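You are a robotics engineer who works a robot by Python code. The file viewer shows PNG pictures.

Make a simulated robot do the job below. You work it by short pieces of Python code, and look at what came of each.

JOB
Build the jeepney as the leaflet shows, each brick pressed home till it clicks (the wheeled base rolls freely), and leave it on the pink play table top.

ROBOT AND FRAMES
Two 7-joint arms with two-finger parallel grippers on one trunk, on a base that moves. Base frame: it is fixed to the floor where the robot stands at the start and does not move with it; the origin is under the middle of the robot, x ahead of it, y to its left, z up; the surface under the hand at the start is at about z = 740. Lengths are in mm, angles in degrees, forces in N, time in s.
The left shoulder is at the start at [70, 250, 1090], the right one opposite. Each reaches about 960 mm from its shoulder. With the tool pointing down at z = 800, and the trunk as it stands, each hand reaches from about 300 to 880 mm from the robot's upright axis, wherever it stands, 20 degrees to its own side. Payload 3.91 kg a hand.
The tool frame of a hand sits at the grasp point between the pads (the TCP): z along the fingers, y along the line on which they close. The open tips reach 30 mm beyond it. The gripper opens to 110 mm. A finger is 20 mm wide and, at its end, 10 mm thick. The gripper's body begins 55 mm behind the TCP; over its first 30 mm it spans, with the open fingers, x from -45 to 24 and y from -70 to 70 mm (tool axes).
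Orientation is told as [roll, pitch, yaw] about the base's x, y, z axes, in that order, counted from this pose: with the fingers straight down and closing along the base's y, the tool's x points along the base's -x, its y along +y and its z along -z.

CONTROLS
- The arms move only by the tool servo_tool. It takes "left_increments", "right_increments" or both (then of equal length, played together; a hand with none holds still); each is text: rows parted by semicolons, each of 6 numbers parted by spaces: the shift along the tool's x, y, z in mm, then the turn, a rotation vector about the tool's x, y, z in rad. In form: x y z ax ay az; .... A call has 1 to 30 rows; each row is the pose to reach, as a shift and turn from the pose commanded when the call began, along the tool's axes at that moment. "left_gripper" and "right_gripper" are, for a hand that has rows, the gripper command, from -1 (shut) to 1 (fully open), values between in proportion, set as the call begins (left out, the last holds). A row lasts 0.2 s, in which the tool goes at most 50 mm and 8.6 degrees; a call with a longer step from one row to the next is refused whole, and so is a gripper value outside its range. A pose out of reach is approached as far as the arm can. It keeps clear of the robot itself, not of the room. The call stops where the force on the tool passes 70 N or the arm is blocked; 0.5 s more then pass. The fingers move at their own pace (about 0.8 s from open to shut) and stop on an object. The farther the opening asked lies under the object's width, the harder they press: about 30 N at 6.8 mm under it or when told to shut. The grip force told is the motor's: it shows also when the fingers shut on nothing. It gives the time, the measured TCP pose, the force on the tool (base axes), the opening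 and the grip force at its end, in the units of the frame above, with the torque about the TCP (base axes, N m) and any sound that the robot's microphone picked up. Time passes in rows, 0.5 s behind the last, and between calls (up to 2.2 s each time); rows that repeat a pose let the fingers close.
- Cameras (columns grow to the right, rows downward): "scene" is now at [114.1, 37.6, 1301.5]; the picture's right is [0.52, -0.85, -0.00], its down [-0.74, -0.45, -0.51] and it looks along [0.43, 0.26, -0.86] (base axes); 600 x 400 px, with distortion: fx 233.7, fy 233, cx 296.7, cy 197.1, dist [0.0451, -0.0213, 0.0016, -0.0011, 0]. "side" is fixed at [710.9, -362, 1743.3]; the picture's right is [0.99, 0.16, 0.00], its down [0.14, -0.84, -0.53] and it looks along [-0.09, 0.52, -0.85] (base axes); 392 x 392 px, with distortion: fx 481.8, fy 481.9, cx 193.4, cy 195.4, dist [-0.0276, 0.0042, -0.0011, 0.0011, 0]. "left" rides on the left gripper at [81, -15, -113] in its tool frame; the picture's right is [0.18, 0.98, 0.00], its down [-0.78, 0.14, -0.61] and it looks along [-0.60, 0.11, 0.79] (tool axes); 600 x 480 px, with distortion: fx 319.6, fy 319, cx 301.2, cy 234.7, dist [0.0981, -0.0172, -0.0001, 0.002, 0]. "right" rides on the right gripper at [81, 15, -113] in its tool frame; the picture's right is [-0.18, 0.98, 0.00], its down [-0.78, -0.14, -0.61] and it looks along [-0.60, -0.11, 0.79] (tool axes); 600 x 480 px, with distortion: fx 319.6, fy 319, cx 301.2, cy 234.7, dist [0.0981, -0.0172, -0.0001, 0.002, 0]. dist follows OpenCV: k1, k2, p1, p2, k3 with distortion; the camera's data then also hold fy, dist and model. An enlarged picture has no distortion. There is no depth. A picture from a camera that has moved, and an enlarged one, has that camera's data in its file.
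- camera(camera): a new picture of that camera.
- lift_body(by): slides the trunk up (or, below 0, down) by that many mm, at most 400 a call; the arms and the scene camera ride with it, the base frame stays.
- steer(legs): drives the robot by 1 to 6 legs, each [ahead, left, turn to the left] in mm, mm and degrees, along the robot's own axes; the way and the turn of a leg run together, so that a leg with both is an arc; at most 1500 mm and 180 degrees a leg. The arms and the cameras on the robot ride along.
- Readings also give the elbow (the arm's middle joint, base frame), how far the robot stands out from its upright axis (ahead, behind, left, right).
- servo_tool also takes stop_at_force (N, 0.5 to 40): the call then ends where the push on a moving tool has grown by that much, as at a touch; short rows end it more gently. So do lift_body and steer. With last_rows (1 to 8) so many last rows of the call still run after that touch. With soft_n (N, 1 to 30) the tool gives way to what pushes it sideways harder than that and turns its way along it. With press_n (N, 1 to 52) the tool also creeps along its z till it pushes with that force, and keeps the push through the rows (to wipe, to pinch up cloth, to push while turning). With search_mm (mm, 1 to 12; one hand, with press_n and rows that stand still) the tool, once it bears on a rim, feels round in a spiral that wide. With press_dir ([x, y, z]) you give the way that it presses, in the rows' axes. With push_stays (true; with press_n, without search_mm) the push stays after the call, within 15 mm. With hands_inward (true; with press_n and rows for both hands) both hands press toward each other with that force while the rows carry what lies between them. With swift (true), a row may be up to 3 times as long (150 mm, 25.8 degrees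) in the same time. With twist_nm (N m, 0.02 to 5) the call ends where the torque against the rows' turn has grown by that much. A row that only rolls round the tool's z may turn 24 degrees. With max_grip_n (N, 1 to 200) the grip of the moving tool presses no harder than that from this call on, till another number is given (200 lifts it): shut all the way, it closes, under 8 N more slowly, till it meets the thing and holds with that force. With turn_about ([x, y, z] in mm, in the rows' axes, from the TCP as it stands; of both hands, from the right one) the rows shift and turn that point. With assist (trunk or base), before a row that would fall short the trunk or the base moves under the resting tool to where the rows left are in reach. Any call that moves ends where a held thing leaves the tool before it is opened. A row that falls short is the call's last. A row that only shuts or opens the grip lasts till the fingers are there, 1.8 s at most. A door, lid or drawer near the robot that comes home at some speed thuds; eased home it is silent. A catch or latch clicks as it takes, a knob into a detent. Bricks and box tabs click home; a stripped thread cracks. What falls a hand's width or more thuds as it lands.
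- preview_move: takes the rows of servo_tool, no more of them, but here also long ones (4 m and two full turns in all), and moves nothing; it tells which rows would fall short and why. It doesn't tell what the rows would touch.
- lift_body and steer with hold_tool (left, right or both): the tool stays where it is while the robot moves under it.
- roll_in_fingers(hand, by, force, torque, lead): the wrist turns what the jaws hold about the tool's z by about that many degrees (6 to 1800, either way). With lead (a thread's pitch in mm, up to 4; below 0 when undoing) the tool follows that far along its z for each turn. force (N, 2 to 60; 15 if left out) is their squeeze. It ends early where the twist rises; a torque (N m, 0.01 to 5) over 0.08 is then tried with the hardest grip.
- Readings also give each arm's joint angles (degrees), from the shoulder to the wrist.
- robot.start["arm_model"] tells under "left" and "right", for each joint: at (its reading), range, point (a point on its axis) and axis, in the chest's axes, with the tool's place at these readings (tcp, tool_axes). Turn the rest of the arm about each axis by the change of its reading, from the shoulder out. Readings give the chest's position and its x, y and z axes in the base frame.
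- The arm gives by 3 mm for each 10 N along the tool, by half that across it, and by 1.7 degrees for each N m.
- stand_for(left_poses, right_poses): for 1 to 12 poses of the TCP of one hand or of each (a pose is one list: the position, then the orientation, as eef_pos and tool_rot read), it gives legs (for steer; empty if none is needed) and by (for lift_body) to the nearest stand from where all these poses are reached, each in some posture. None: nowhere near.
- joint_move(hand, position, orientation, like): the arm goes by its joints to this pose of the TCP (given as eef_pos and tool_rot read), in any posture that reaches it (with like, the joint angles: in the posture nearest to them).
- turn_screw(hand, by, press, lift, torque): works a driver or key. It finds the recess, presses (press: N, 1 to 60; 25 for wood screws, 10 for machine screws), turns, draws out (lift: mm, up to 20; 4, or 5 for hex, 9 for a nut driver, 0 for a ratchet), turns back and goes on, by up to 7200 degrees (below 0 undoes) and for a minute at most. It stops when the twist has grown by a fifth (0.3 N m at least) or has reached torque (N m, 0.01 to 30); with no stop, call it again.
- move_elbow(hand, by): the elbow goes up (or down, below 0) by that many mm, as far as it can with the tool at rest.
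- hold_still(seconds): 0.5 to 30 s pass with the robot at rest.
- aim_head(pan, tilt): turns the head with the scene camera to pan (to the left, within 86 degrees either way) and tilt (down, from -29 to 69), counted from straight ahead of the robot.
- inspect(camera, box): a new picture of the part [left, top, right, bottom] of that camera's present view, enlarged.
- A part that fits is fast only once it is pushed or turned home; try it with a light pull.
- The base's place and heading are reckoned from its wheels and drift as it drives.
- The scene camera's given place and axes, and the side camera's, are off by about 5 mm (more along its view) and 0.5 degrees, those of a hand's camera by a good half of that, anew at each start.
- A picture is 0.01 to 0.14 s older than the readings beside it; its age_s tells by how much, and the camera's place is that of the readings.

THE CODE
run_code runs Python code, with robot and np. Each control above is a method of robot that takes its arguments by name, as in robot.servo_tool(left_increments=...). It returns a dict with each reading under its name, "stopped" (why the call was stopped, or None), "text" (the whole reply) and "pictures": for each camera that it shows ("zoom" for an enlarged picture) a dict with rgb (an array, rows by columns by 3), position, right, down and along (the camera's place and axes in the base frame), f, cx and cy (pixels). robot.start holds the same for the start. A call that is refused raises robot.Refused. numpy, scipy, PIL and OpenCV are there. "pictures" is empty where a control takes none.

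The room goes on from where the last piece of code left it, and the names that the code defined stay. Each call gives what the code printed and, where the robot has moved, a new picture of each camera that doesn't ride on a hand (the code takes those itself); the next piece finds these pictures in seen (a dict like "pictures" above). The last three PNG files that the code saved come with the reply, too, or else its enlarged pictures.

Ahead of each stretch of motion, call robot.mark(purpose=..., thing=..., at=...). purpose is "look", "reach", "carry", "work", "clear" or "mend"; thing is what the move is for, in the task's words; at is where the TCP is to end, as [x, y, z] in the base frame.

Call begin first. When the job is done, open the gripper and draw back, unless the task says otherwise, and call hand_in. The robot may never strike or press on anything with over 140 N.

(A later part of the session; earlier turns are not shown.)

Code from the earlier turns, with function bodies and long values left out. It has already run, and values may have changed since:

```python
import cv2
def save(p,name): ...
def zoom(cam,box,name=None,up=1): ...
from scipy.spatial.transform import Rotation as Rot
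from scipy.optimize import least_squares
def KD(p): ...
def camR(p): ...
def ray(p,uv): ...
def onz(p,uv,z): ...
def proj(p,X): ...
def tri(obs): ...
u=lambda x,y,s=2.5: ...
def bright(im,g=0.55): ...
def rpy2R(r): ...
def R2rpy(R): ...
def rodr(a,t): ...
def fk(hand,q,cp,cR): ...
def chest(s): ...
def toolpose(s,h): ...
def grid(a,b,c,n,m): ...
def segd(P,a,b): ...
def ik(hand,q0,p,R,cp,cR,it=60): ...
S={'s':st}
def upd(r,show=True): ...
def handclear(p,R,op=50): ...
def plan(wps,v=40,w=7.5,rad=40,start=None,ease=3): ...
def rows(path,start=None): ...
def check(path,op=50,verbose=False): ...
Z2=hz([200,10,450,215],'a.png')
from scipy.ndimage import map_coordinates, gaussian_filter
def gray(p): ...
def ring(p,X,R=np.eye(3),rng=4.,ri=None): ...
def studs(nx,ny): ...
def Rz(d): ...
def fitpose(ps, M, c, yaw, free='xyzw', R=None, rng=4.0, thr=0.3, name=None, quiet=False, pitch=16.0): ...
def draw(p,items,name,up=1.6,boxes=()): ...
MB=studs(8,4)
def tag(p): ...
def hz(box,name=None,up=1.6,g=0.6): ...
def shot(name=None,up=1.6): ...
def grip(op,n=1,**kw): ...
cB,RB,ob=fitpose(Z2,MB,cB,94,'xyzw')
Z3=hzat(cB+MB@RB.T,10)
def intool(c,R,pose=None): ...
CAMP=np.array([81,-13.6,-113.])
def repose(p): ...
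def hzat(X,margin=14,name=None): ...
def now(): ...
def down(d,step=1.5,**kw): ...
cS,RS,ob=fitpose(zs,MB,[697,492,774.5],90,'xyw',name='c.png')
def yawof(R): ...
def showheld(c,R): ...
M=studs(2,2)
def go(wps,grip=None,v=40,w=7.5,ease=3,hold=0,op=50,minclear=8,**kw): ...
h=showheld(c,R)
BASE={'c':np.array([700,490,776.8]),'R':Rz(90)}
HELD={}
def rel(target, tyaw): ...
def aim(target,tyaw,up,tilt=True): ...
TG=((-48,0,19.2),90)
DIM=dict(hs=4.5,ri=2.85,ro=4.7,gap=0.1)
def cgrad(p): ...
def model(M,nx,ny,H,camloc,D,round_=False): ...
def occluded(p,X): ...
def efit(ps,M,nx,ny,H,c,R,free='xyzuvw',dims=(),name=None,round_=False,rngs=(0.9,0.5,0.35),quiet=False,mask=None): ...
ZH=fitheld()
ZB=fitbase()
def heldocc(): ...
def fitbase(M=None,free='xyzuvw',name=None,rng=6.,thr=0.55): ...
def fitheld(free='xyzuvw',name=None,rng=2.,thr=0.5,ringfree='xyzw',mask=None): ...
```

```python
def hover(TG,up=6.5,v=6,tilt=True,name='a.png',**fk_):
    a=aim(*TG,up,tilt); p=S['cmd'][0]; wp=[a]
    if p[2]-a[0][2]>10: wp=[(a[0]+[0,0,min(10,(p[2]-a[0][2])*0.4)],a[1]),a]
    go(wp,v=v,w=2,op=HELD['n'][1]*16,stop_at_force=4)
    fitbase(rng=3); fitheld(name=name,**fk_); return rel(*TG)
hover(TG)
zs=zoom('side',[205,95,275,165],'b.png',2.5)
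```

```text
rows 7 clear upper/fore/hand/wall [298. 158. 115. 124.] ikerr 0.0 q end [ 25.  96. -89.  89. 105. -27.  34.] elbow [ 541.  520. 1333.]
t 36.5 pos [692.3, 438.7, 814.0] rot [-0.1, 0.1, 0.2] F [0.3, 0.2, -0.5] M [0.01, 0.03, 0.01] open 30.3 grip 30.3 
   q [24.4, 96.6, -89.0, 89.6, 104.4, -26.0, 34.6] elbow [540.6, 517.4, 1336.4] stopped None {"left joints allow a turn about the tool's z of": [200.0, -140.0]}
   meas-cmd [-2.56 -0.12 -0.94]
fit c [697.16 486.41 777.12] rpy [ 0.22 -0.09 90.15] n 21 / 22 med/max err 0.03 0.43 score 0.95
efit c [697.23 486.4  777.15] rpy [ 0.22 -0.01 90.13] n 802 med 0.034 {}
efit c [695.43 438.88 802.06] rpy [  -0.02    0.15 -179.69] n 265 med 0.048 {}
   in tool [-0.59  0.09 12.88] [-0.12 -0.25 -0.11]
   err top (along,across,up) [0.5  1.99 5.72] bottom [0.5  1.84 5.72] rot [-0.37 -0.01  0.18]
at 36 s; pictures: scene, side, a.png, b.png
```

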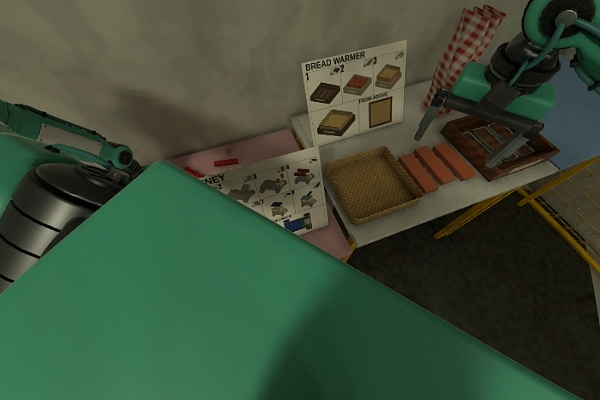

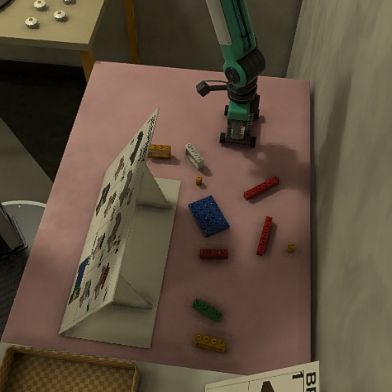

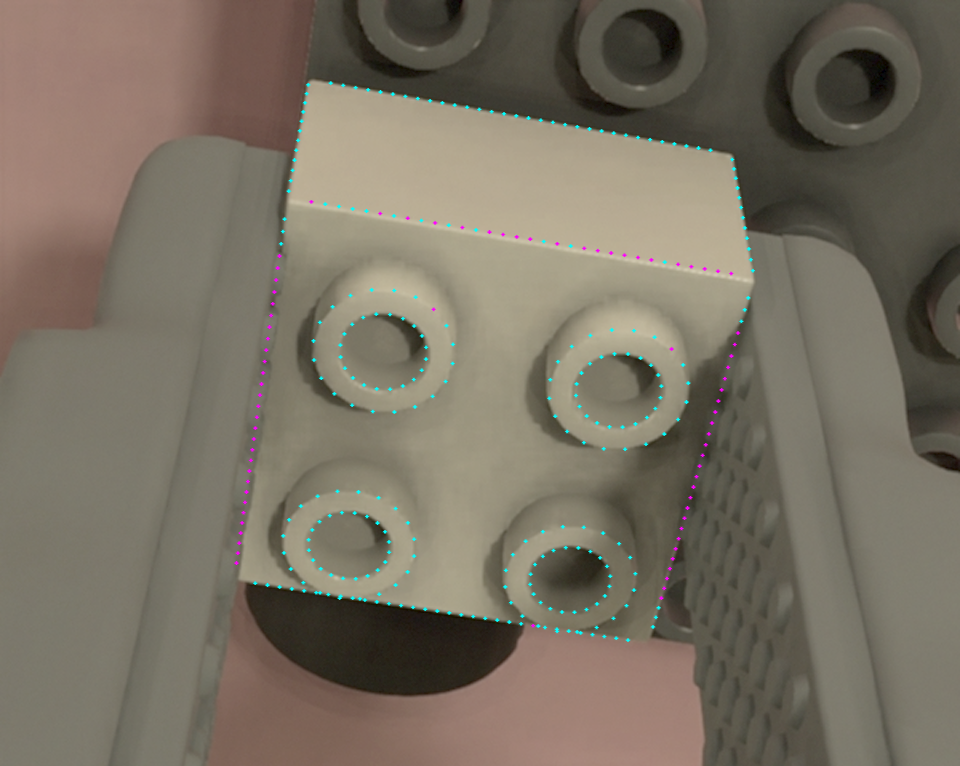

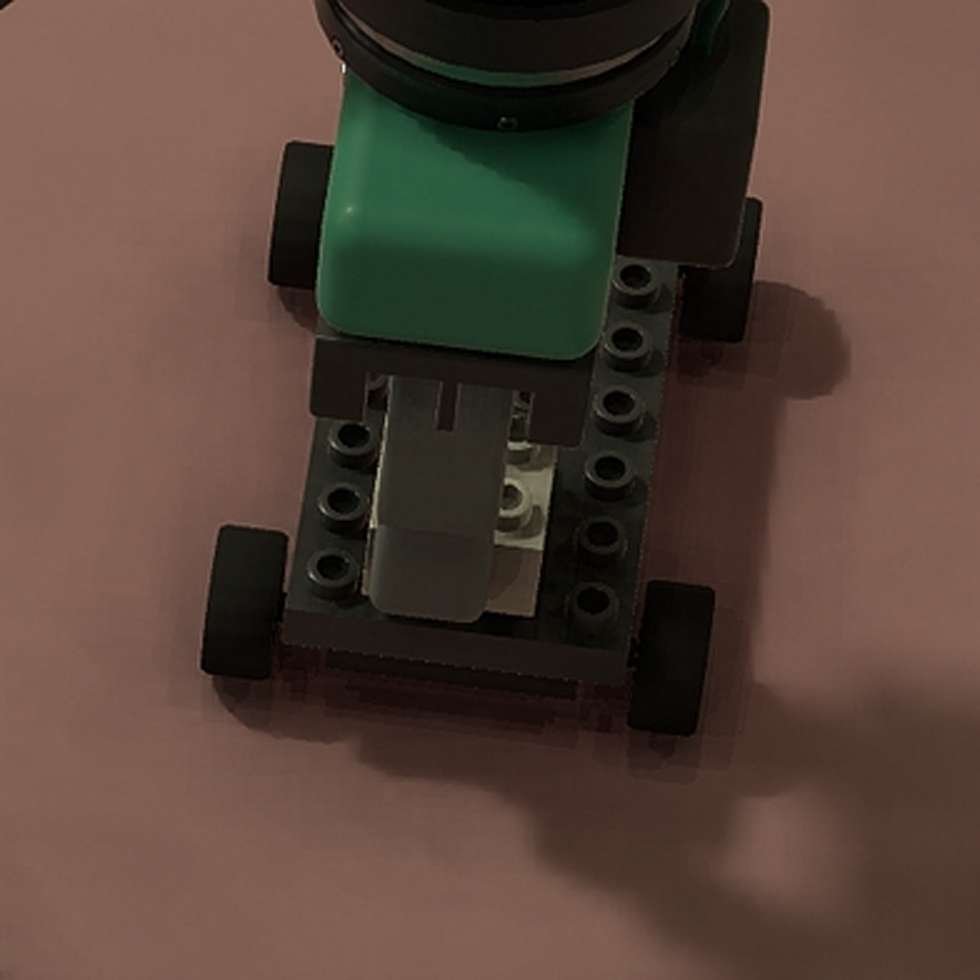

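```python
def nudge(TG,up,tilt=False,n=3,name='a.png',**fk_):
    a=aim(*TG,up,tilt); p,R=S['cmd']; rv=Rot.from_matrix(a[1]@R.T).as_rotvec()
    path=[(p+(a[0]-p)*min(1,(i+1)/2),Rot.from_rotvec(rv*min(1,(i+1)/2)).as_matrix()@R) for i in range(n)]
    upd(robot.servo_tool(left_increments=rows(path,S['cmd']))); S['cmd']=path[-1]
    fitbase(rng=3); fitheld(name=name,**fk_); return rel(*TG)
nudge(TG,5.3)
```

```text
t 37.2 pos [694.7, 439.1, 814.9] rot [-0.1, 0.0, 0.2] F [-0.5, 0.1, 0.2] M [-0.01, 0.0, 0.02] open 30.3 grip 30.5 
   q [24.5, 96.5, -88.9, 89.3, 104.8, -26.3, 34.2] elbow [541.0, 517.6, 1337.7] stopped None {"left joints allow a turn about the tool's z of": [200.0, -140.0]}
fit c [696.84 485.9  776.33] rpy [ 0.12 -0.14 90.19] n 21 / 21 med/max err 0.03 0.46 score 0.96
efit c [696.85 485.85 776.46] rpy [ 0.14  0.02 90.14] n 801 med 0.037 {}
efit c [697.47 438.4  801.6 ] rpy [   0.06    0.23 -179.74] n 267 med 0.052 {}
   in tool [-0.62  0.09 12.92] [-0.04 -0.23 -0.06]
   err top (along,across,up) [ 0.54 -0.44  5.92] bottom [ 0.52 -0.6   5.92] rot [-0.38  0.04  0.12]
at 37 s; pictures: scene, side, a.png
```

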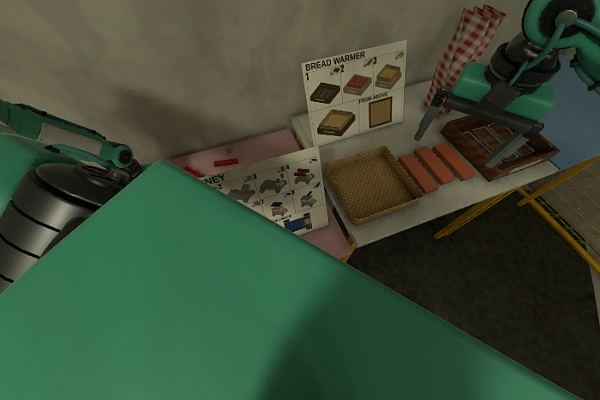

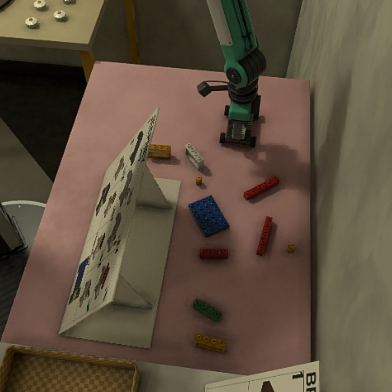

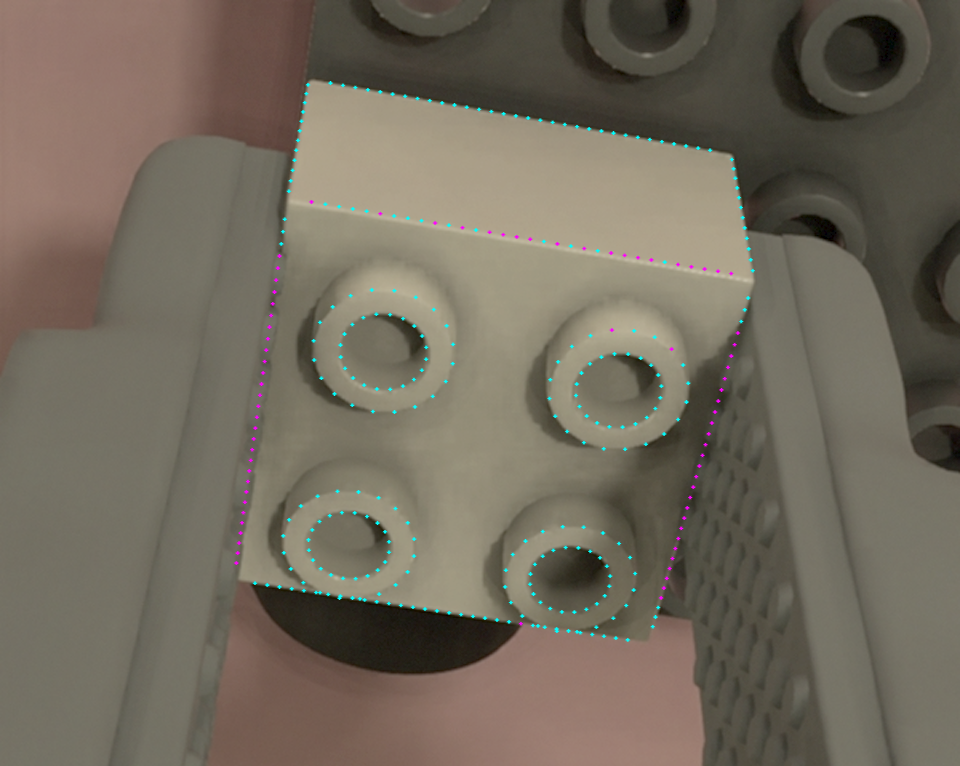

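```python
def slide(d,shift=(0,0),step=1.0,**kw):
    p,R=S['cmd']; n=int(np.ceil(abs(d)/step)); sh=np.array([*shift,0.]); path=[(p+sh*min(1,(i+1)/2)-[0,0,d*(i+1)/n],R) for i in range(n)]
    m0=toolpose(S['s'],'left')[0]
    r=upd(robot.servo_tool(left_increments=rows(path,S['cmd']),**kw)); m1=toolpose(r,'left')[0]
    S['cmd']=(p+sh+[0,0,m1[2]-m0[2]],R) if r['stopped'] else path[-1]
    print('   moved',m1-m0,[l for l in r['text'].split('\n') if 'sound' in l or 'click' in l]); return r
robot.mark(purpose='work',thing='white 2x2 brick',at=[697,438,808])
r=slide(7,(-0.2,-0.4),stop_at_force=8)
fitbase(rng=3); fitheld(name='a.png'); rel(*TG)
```

```text
t 39.2 pos [694.2, 438.2, 811.9] rot [-0.1, 0.1, 0.2] F [-0.2, -0.2, 1.3] M [0.0, -0.01, -0.03] open 30.3 grip 29.8 
   q [24.4, 96.0, -88.9, 88.9, 104.8, -26.2, 34.2] elbow [542.1, 517.9, 1333.9] stopped stopped in row 7 (left hand): the force on the tool changed by as much as was asked; the commanded pose now lies on the row's line, as far along as the tool got {"left joints allow a turn about the tool's z of": [200.0, -140.0], 'stopped in row 7 (left hand)': "the force on the tool changed by as much as was asked; the commanded pose now lies on the row's line, as far along as the tool got"}
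   moved [-0.5 -0.9 -3. ] []
fit c [696.83 485.95 776.36] rpy [ 0.19 -0.08 90.19] n 21 / 21 med/max err 0.04 0.25 score 0.96
efit c [696.84 485.9  776.48] rpy [ 0.2   0.04 90.13] n 803 med 0.037 {}
efit c [697.22 437.99 798.63] rpy [   0.      0.19 -179.68] n 260 med 0.045 {}
   in tool [-0.59  0.09 12.88] [-0.1  -0.29 -0.12]
   err top (along,across,up) [ 0.07 -0.2   2.91] bottom [ 0.09 -0.36  2.91] rot [-0.4  -0.04  0.19]
at 39 s; pictures: scene, side, a.png
```

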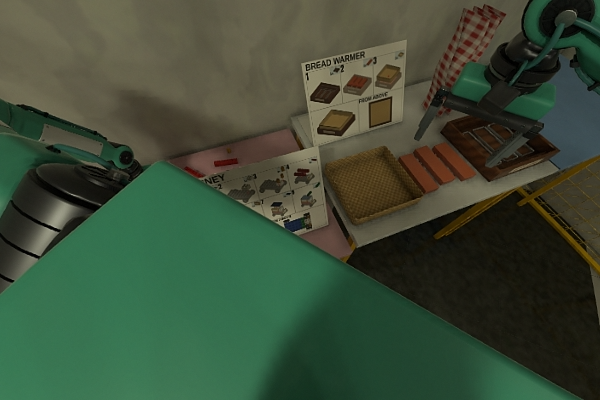

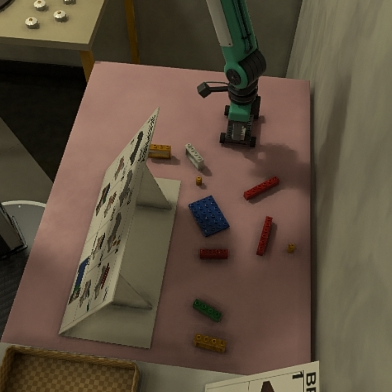

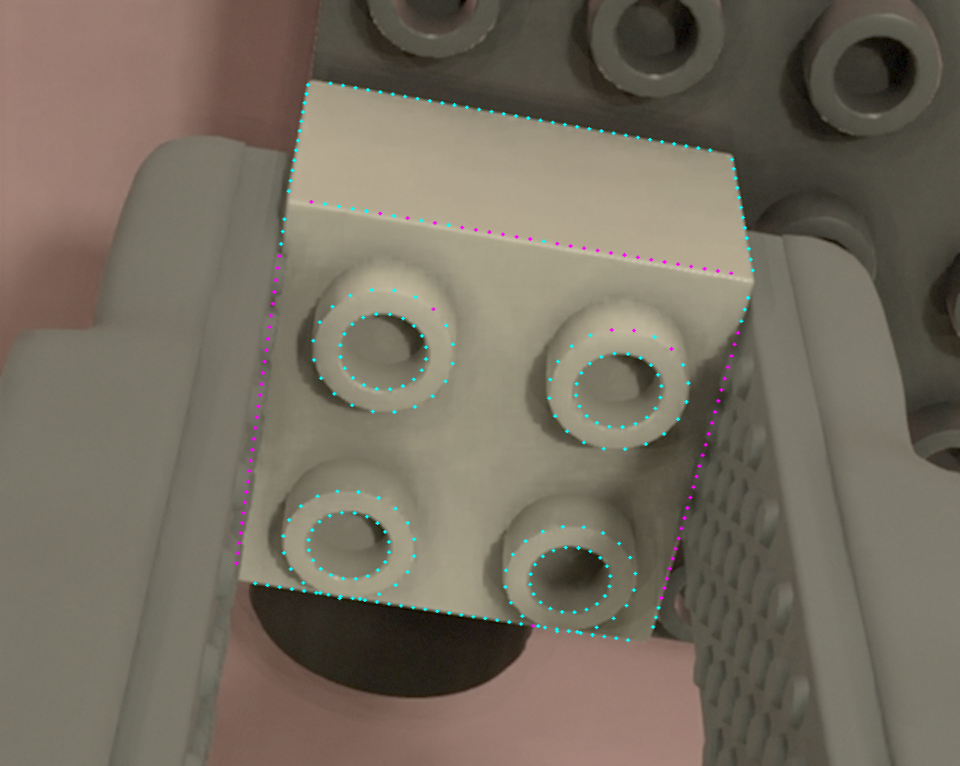

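```python
def press(N,n=7,**kw):
    m0=toolpose(S['s'],'left')[0]; p,R=S['cmd']
    r=upd(robot.servo_tool(left_increments='; '.join(['0 0 0 0 0 0']*n),press_n=N,**kw)); m1=toolpose(r,'left')[0]
    S['cmd']=(p+(m1-m0)*([1,1,1] if 'search_mm' in kw else [0,0,1]),R); print('   moved',m1-m0); return r
r=press(25); print(r['text'][-400:])
fitbase(rng=3); fitheld(name='a.png'); rel(*TG)
```

```text
t 40.7 pos [694.3, 437.9, 809.0] rot [-0.2, -0.2, 0.4] F [-3.5, -0.3, 24.5] M [0.0, 0.12, -0.02] open 30.3 grip 30.3 
   q [24.2, 95.2, -88.9, 87.9, 105.2, -26.0, 33.7] elbow [543.2, 517.5, 1327.7] stopped None {'left_mean force': [-2.33, 0.12, 18.28], 'right_mean force': [-0.07, -0.09, -0.05], "left joints allow a turn about the tool's z of": [200.0, -140.0], 'heard': 'click'}
   moved [ 0.1 -0.3 -2.9]
.1]
right_elbow: [-27.9, -447.7, 1339.2]
left joints allow a turn about the tool's z of: [200.0, -140.0]
trunk travel left (down, up): [-748.0, 192.0]
robot x, y, heading: [2.5, 147.8, -50.3]
stands out: [544.0, 290.0, 771.0, 478.0]
chest position: [2.2, 146.5, 1312.3]
chest axes: [[0.6402, -0.7682, -0.0017], [0.7682, 0.6402, 0.001], [0.0003, -0.002, 1.0]]
head pan, tilt: [31.3, 59.3]
heard: click
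fit c [696.85 485.92 776.32] rpy [ 0.11  0.   90.4 ] n 21 / 21 med/max err 0.03 0.30 score 0.96
efit c [696.86 485.87 776.45] rpy [ 0.08  0.13 90.35] n 809 med 0.037 {}
efit c [697.3  437.97 795.75] rpy [  -0.02    0.56 -179.5 ] n 261 med 0.043 {}
   in tool [-0.61  0.08 12.86] [-0.22 -0.36 -0.1 ]
   err top (along,across,up) [ 0.05 -0.13 -0.  ] bottom [ 0.11 -0.39 -0.  ] rot [-0.64 -0.15  0.15]
at 41 s; pictures: scene, side, a.png
```

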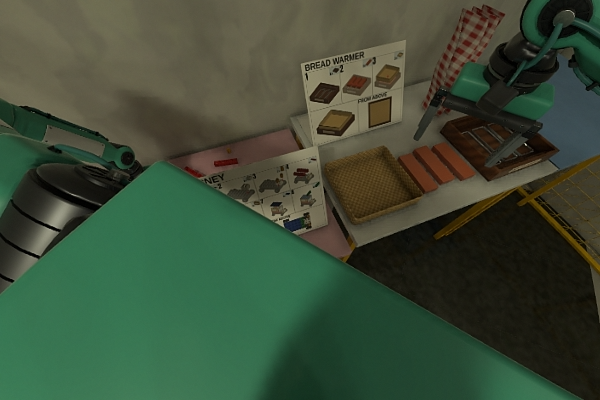

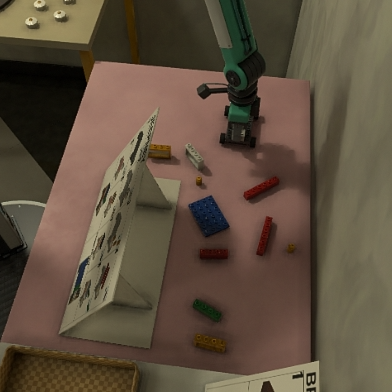

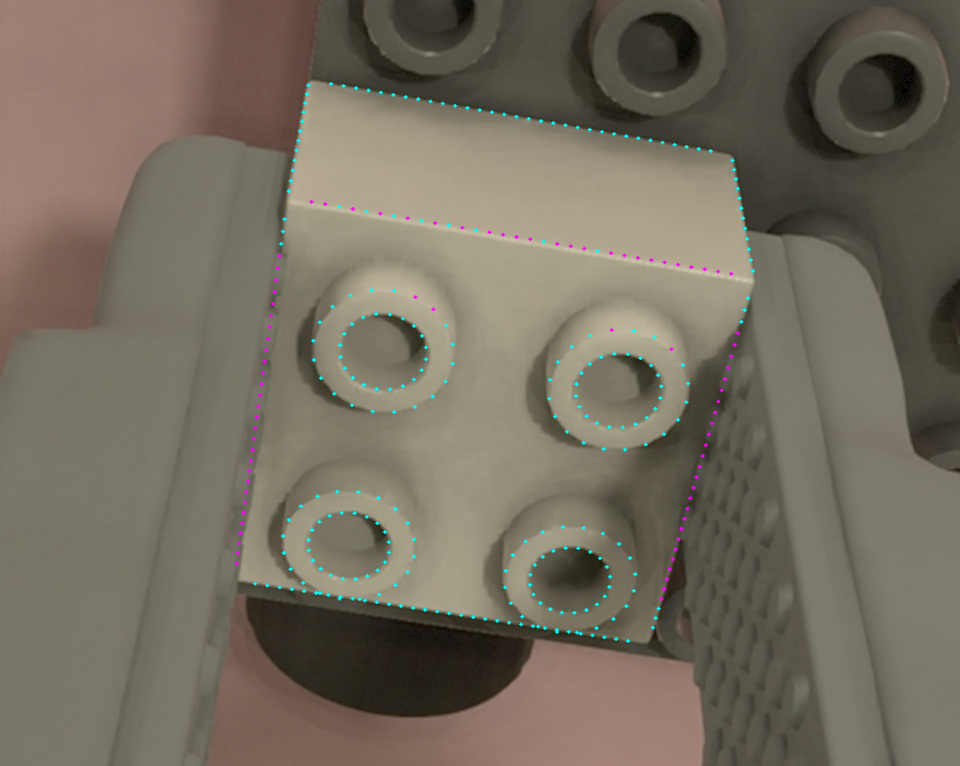

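```python
r=upd(robot.hold_still(seconds=0.5))
z1=zoom('side',[166,148,232,214],'a.png',2.5); z2=zoom('side',[258,215,324,281],'b.png',2.5)
for nm,z,c in (('r1',z1,(615.4,297,763)),('r2',z2,(851.3,149.6,763))):
    uv,s=ring(z,c); print(nm,onz(z,uv,763),s)
```

```text
t 41.2 pos [694.3, 437.9, 809.0] rot [-0.2, -0.2, 0.4] F [-3.7, 0.5, 24.6] M [-0.02, 0.11, -0.03] open 30.3 grip 30.1 
   q [24.2, 95.2, -88.9, 87.9, 105.2, -26.0, 33.7] elbow [543.2, 517.5, 1327.7] stopped None {'left_mean force': [-2.91, -0.06, 24.28], 'right_mean force': [0.0, -0.08, 0.02]}
r1 [615.66 297.1  763.  ] 0.97070795
r2 [851.7  149.26 763.  ] 0.95957243
at 41 s; pictures: scene, side, a.png, b.png
```

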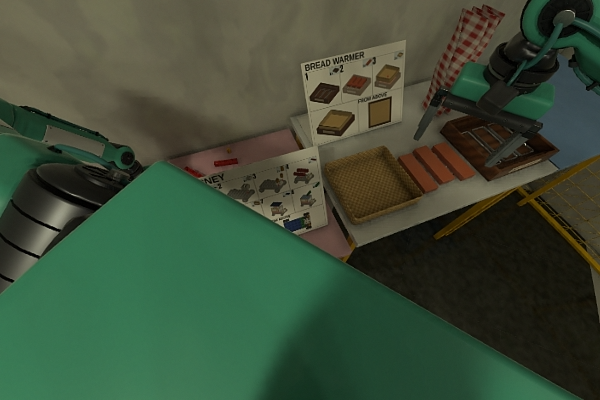

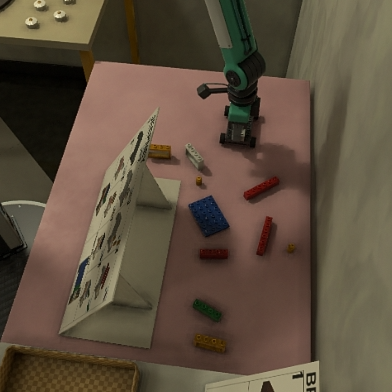

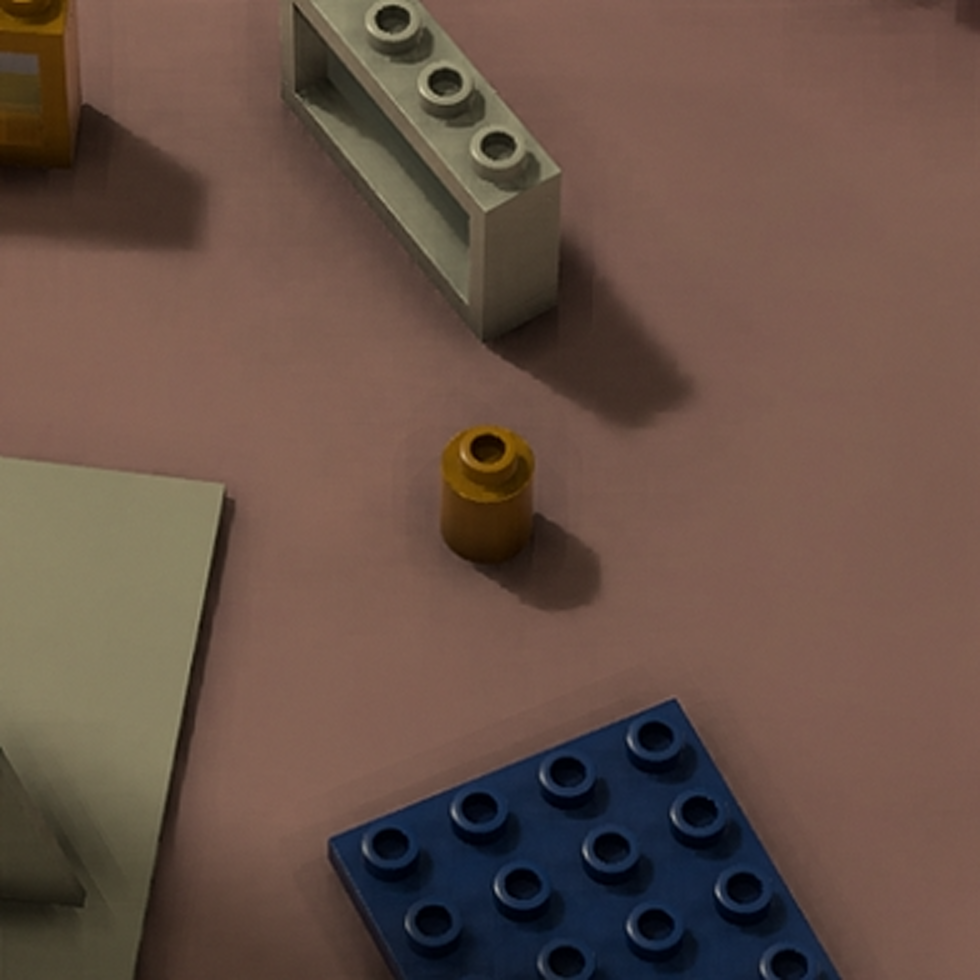

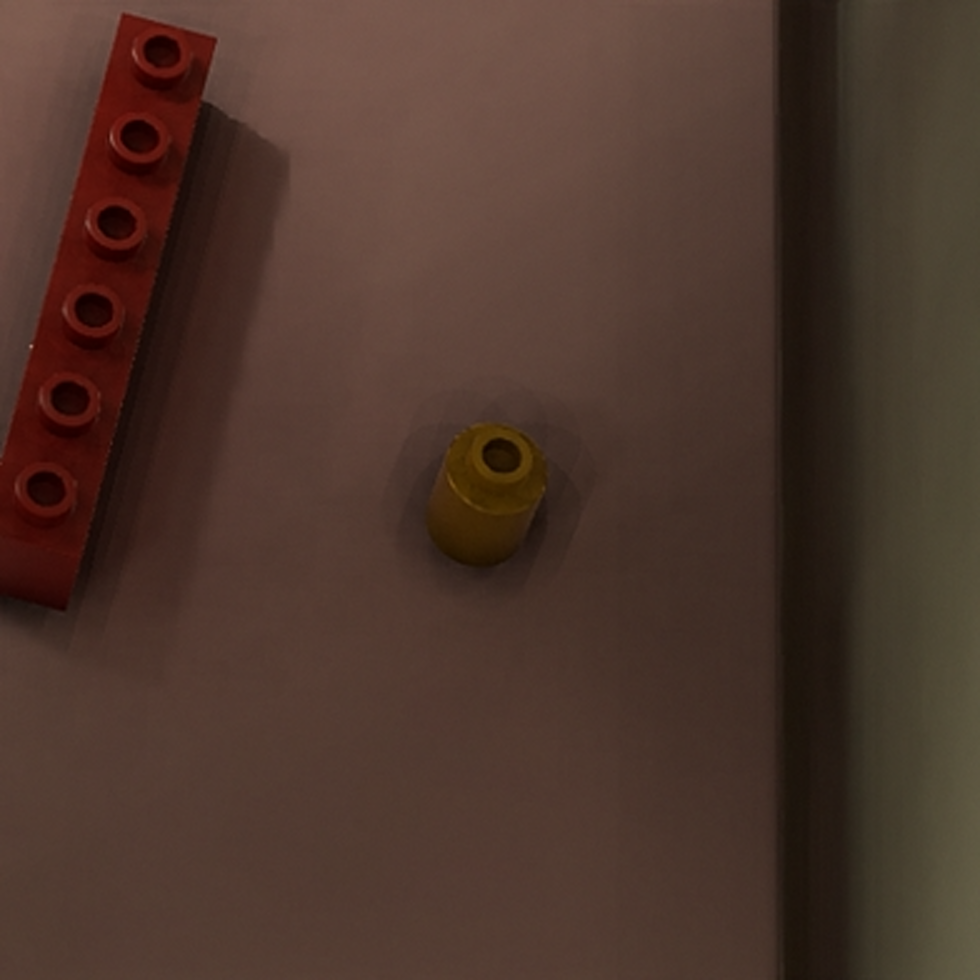

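```python
def unload(d):
    m0=toolpose(S['s'],'left')[0]; p,R=S['cmd']
    r=upd(robot.servo_tool(left_increments=rows([(p+[0,0,d/2],R),(p+[0,0,d],R)],S['cmd']))); m1=toolpose(r,'left')[0]
    S['cmd']=(p+[0,0,m1[2]-m0[2]],R); print('   moved',m1-m0); return r
robot.mark(purpose='clear',thing='white 2x2 brick',at=[697,438,850])
r=unload(7.5)
fitbase(rng=3,name='a.png'); fitheld(); rel(*TG)
```

```text
t 41.9 pos [692.4, 438.5, 809.7] rot [-0.2, -0.2, 0.4] F [-3.3, -0.2, 8.8] M [0.0, -0.09, 0.0] open 30.3 grip 30.1 
   q [24.1, 95.6, -88.8, 88.4, 104.7, -25.9, 34.3] elbow [542.8, 514.6, 1330.6] stopped None {"left joints allow a turn about the tool's z of": [200.0, -140.0]}
   moved [-1.9  0.6  0.7]
fit c [696.81 485.88 777.07] rpy [ 0.05  0.04 90.38] n 21 / 21 med/max err 0.04 0.29 score 0.96
efit c [696.87 485.85 777.14] rpy [ 0.05  0.13 90.35] n 812 med 0.036 {}
efit c [697.3  437.97 796.46] rpy [  -0.01    0.56 -179.5 ] n 262 med 0.043 {}
   in tool [-0.6   0.08 12.86] [-0.22 -0.36 -0.1 ]
   err top (along,across,up) [ 0.07 -0.13  0.01] bottom [ 0.13 -0.38  0.01] rot [-0.61 -0.15  0.15]
at 42 s; pictures: scene, side, a.png
```

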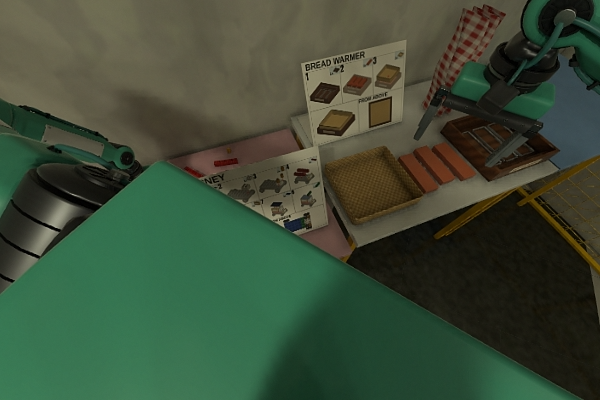

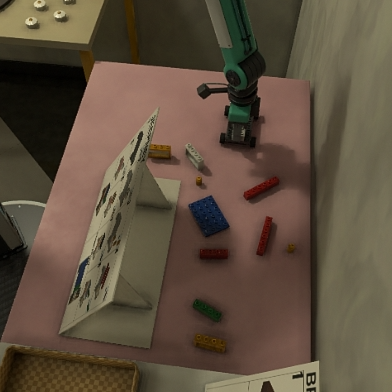

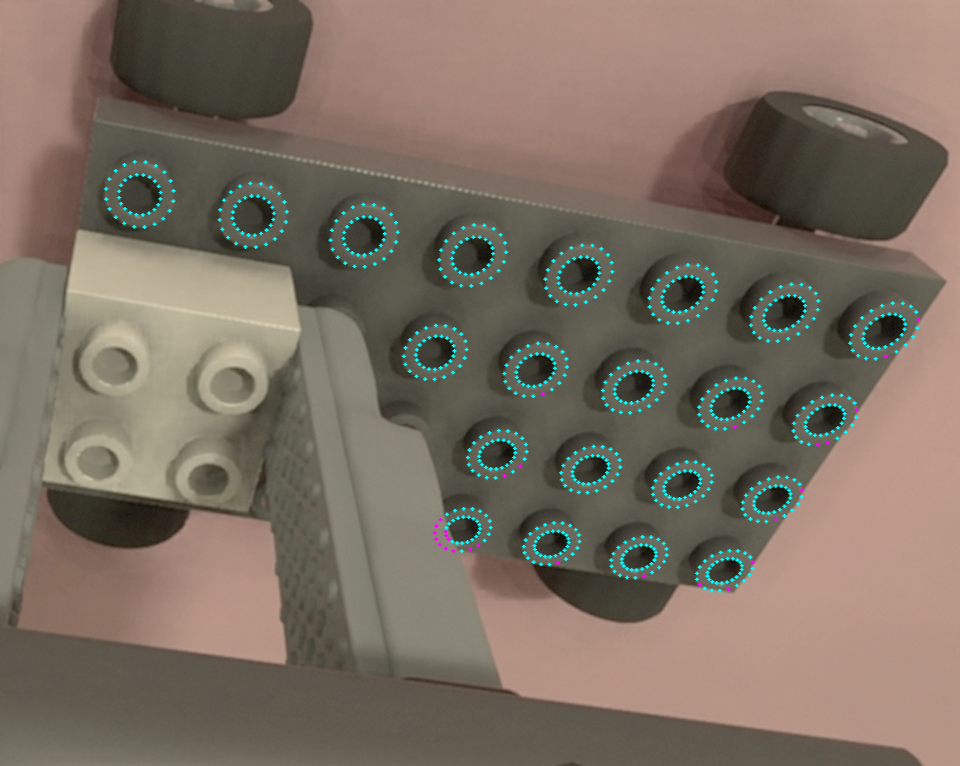

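```python
r=unload(4.2)
HELD['on']=False
grip(40,1)
robot.mark(purpose='reach',thing='round yellow 1x1 brick',at=[618,293,776])
p,R=S['cmd']
r=go([(p+[0,0,38],None),((640,325,845),[0,0,-85]),((620,295,825),[0,0,-90])],v=22,op=40,minclear=20)
M1=studs(1,1); c=np.array([618,297.5,763.3])
Z=hzat(np.array([c,c-[0,0,24]]),22); Z['op']=40; c,R,ob=fitpose(Z,M1,c,90,'xy',rng=6); c,R=efit(Z,M1,1,1,19.2,c,R,'xy',dims=('rr','H') if DIM.setdefault('rr',7.75) else (),round_=True,name='a.png')
shot('b.png')
zs=zoom('side',[205,90,275,160],'c.png',2.5); cS2,RS,ob=fitpose(zs,MB[MB[:,0]>-20],cS,90,'xyw')
```

```text
t 42.5 pos [694.6, 438.3, 808.4] rot [0.0, 0.0, 0.3] F [0.2, 0.2, -0.8] M [-0.02, 0.04, -0.01] open 30.3 grip 29.6 
   q [24.1, 95.7, -88.7, 88.7, 104.7, -26.0, 34.2] elbow [540.7, 516.6, 1330.9] stopped None {"left joints allow a turn about the tool's z of": [200.0, -140.0]}
   moved [ 2.2 -0.2 -1.3]
t 43.2 pos [695.0, 437.4, 810.2] rot [-0.1, 0.0, 0.2] F [-0.3, 0.1, 0.3] M [-0.01, -0.04, 0.0] open 40.8 grip 0.1 
   q [24.1, 95.8, -88.7, 88.7, 104.9, -26.1, 34.1] elbow [538.8, 517.4, 1332.5] stopped None {'left_mean force': [-0.3, 0.07, -0.54], 'right_mean force': [-0.08, -0.35, -0.01], "left joints allow a turn about the tool's z of": [200.0, -140.0]}
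rows 17 clear upper/fore/hand/wall [282.  34.  50. 128.] ikerr 0.0 q end [ 26.  92. -80. 108.  69. -38. -13.] elbow [ 551.  508. 1310.]
t 47.1 pos [618.7, 296.0, 827.5] rot [0.0, 0.0, -89.9] F [-0.1, 0.5, -0.4] M [0.01, 0.02, -0.02] open 40.8 grip 0.1 
   q [22.9, 93.0, -77.9, 109.1, 68.6, -37.9, -12.7] elbow [549.1, 510.4, 1318.0] stopped None {"left joints allow a turn about the tool's z of": [160.0, -180.0]}
   meas-cmd [-1.3  1.   2.5]
fit c [618.78 298.48 763.3 ] rpy [ 0.  0. 90.] n 1 / 1 med/max err 0.00 0.00 score 0.95
efit c [619.03 298.34 763.3 ] rpy [ 0.  0. 90.] n 99 med 0.041 {'rr': np.float64(7.65), 'H': np.float64(18.68)}
fit c [695.98 487.95 774.5 ] rpy [ 0.    0.   90.19] n 20 / 20 med/max err 0.09 0.26 score 0.98
at 47 s; pictures: scene, side, a.png, b.png, c.png
```

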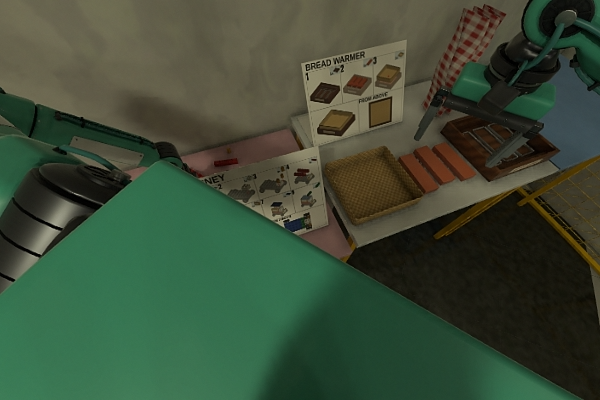

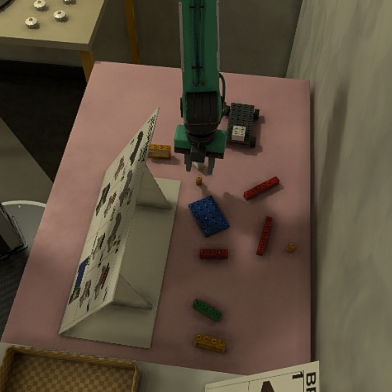

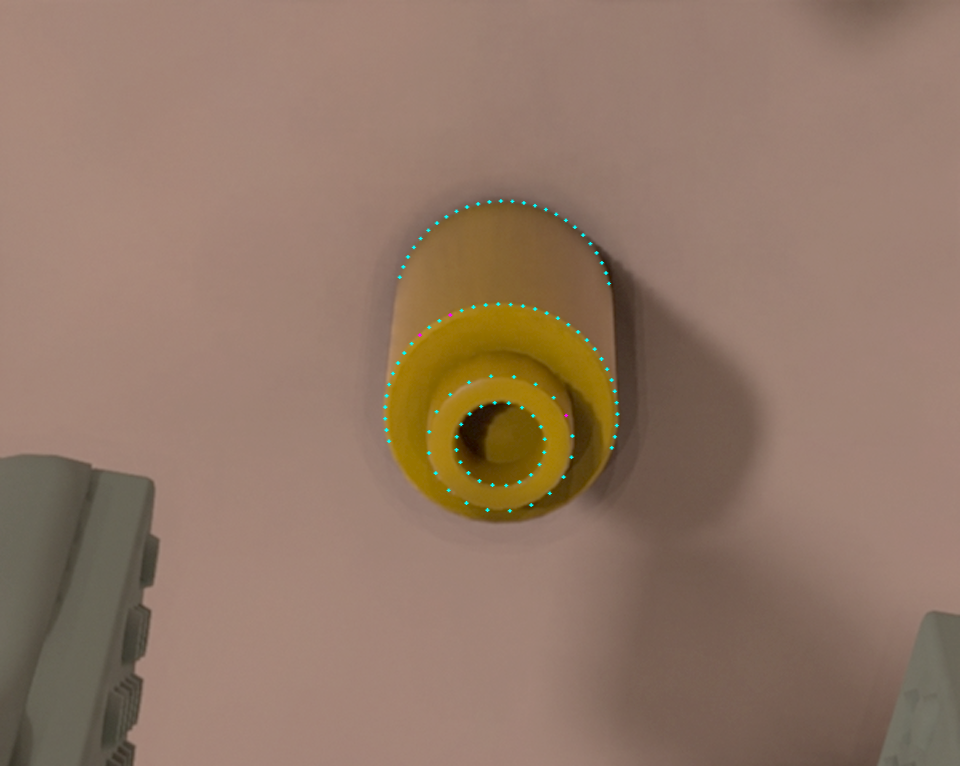

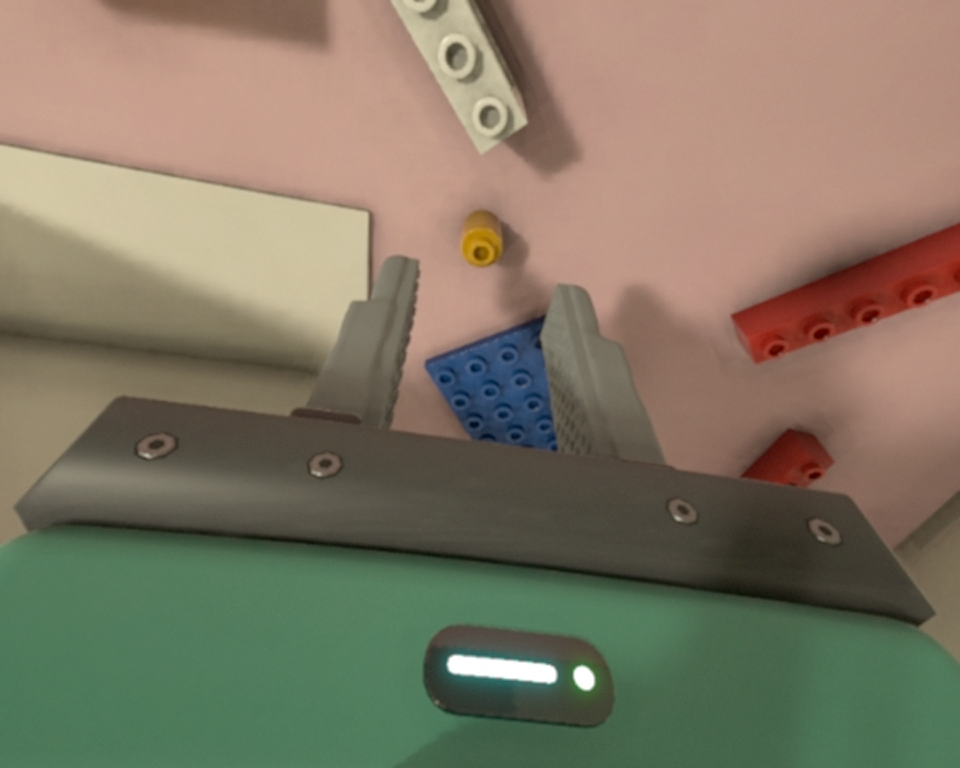

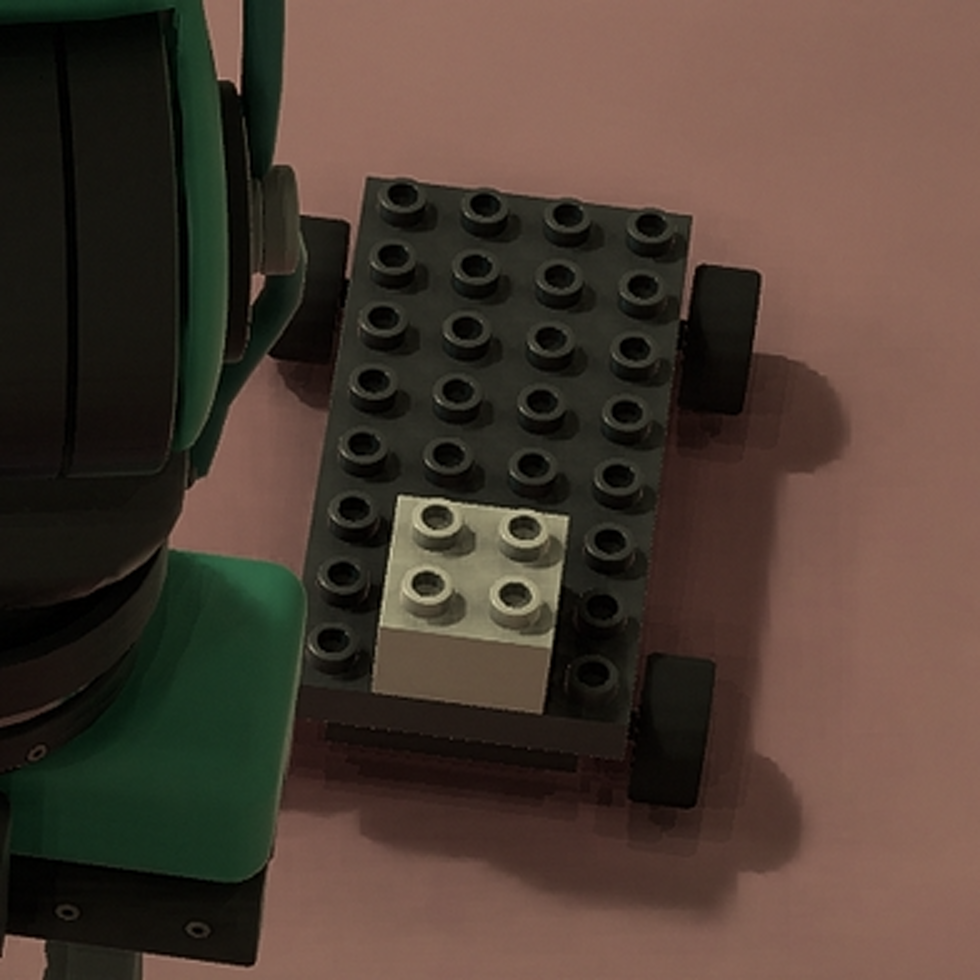

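```python
DIM['rr']=7.68
zq=zoom('side',[205,95,275,165]); 
for q in [(370,600),(486,610)]:
    d=ray(zq,u(*q))[0]; print('finger edge x (side frame)',(zq['position']+d*(419-zq['position'][1])/d[1]))
Zf=hz([320,165,420,245],'a.png'); tp,tR=now()
def toolpt(Zq,q,z=None,y=None):
    tR=Zq['tool'][1]; d=tR.T@ray(Zq,u(*q,1.6))[0]; t=(z-CAMP[2])/d[2] if z is not None else (y-CAMP[1])/d[1]; return CAMP+t*d
```

```text
finger edge x (side frame) [680.11 419.   783.84]
finger edge x (side frame) [701.18 419.   785.22]
at 47 s; pictures: a.png
```

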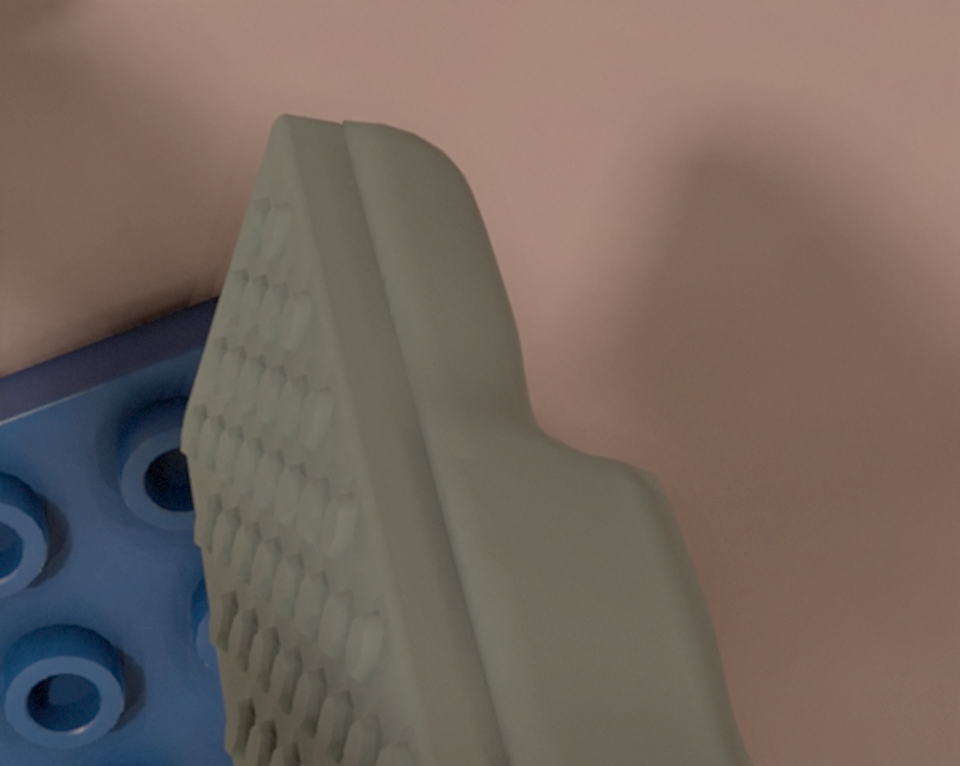

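```python
for zz in (26,28,30,32): print(zz,toolpt(Zf,(283,112),z=zz),toolpt(Zf,(182,440),z=zz))
Zg=hz([210,145,310,225],'a.png')
for q in [(640,140)]: pass
```

```text
26 [14.27 20.77 26.  ] [-5.75 20.74 26.  ]
28 [13.31 21.27 28.  ] [-7.   21.23 28.  ]
30 [12.35 21.76 30.  ] [-8.24 21.73 30.  ]
32 [11.39 22.26 32.  ] [-9.49 22.22 32.  ]
at 47 s; pictures: a.png
```

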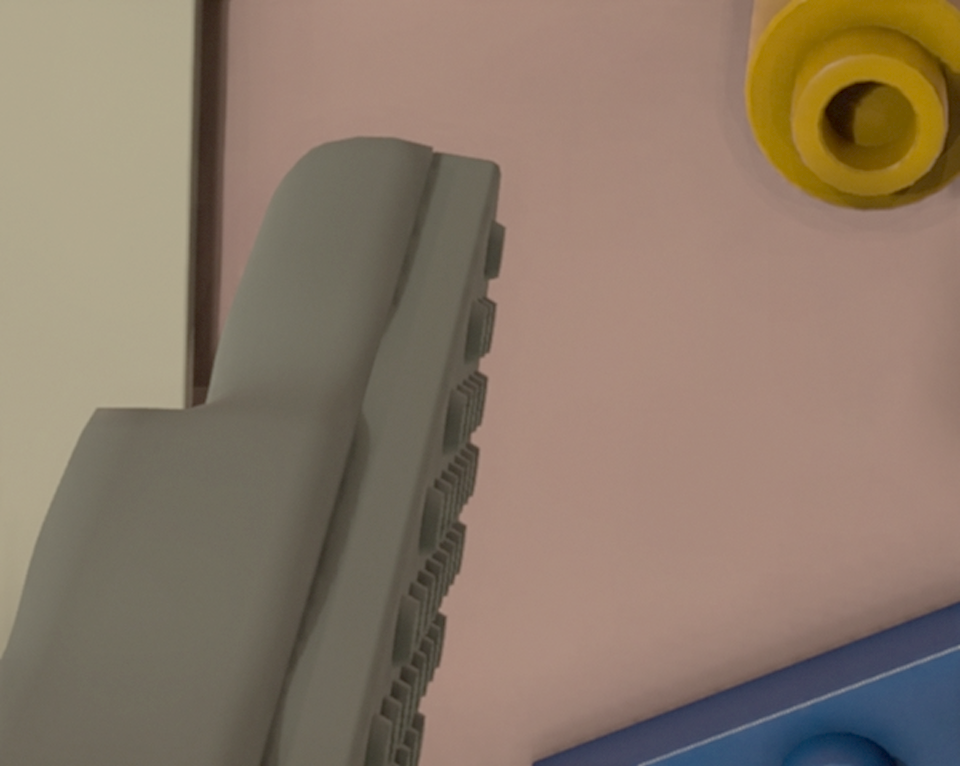

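```python
dC=np.array([78.2,-13.6,-111.5])-CAMP; CAMP=CAMP+dC; BASE['c']=BASE['c']+rpy2R([0,0,0])@dC
def fitround(c,R=None,name='a.png',rng=6,free='xyz'):
    R=Rz(90) if R is None else R
    Z=hzat(np.array([c,c-24*R[:,2]]),18); Z['op']=S['s']['left_opening']
    c,R,ob=fitpose(Z,M1,c,0,'xy',R=R,rng=rng,quiet=True); c,R=efit(Z,M1,1,1,19.2,c,R,free,round_=True,name=name,rngs=(0.9,0.6,0.4,0.35)); return c,R
c,R=fitround(np.array([619,296,761.0]))
r=go([((c[0],c[1]-4.5,805),None),((c[0],c[1]-4.5,775.5),None)],v=7,w=2,op=40,stop_at_force=4)
c,R=fitround(c); h=showheld(c,R)
```

```text
efit c [619.16 294.79 760.1 ] rpy [ 0.  0. 90.] n 100 med 0.058 {}
rows 9 clear upper/fore/hand/wall [252.  28.  43. 201.] ikerr 0.0 q end [ 22.  86. -79. 102.  66. -36. -12.] elbow [ 559.  494. 1269.]
t 49.7 pos [617.7, 291.1, 777.7] rot [0.0, 0.0, -89.9] F [-0.4, 0.1, 0.1] M [0.02, 0.0, -0.01] open 40.8 grip 0.0 
   q [21.1, 86.6, -78.7, 103.0, 65.4, -36.0, -11.1] elbow [556.6, 497.1, 1275.6] stopped None {"left joints allow a turn about the tool's z of": [160.0, -180.0]}
   meas-cmd [-1.46  0.81  2.2 ]
efit c [618.29 295.28 760.4 ] rpy [ 0.  0. 90.] n 95 med 0.065 {}
   in tool [ 4.98 -0.87 15.1 ] [0.  0.  0.1]
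at 50 s; pictures: scene, side, a.png
```

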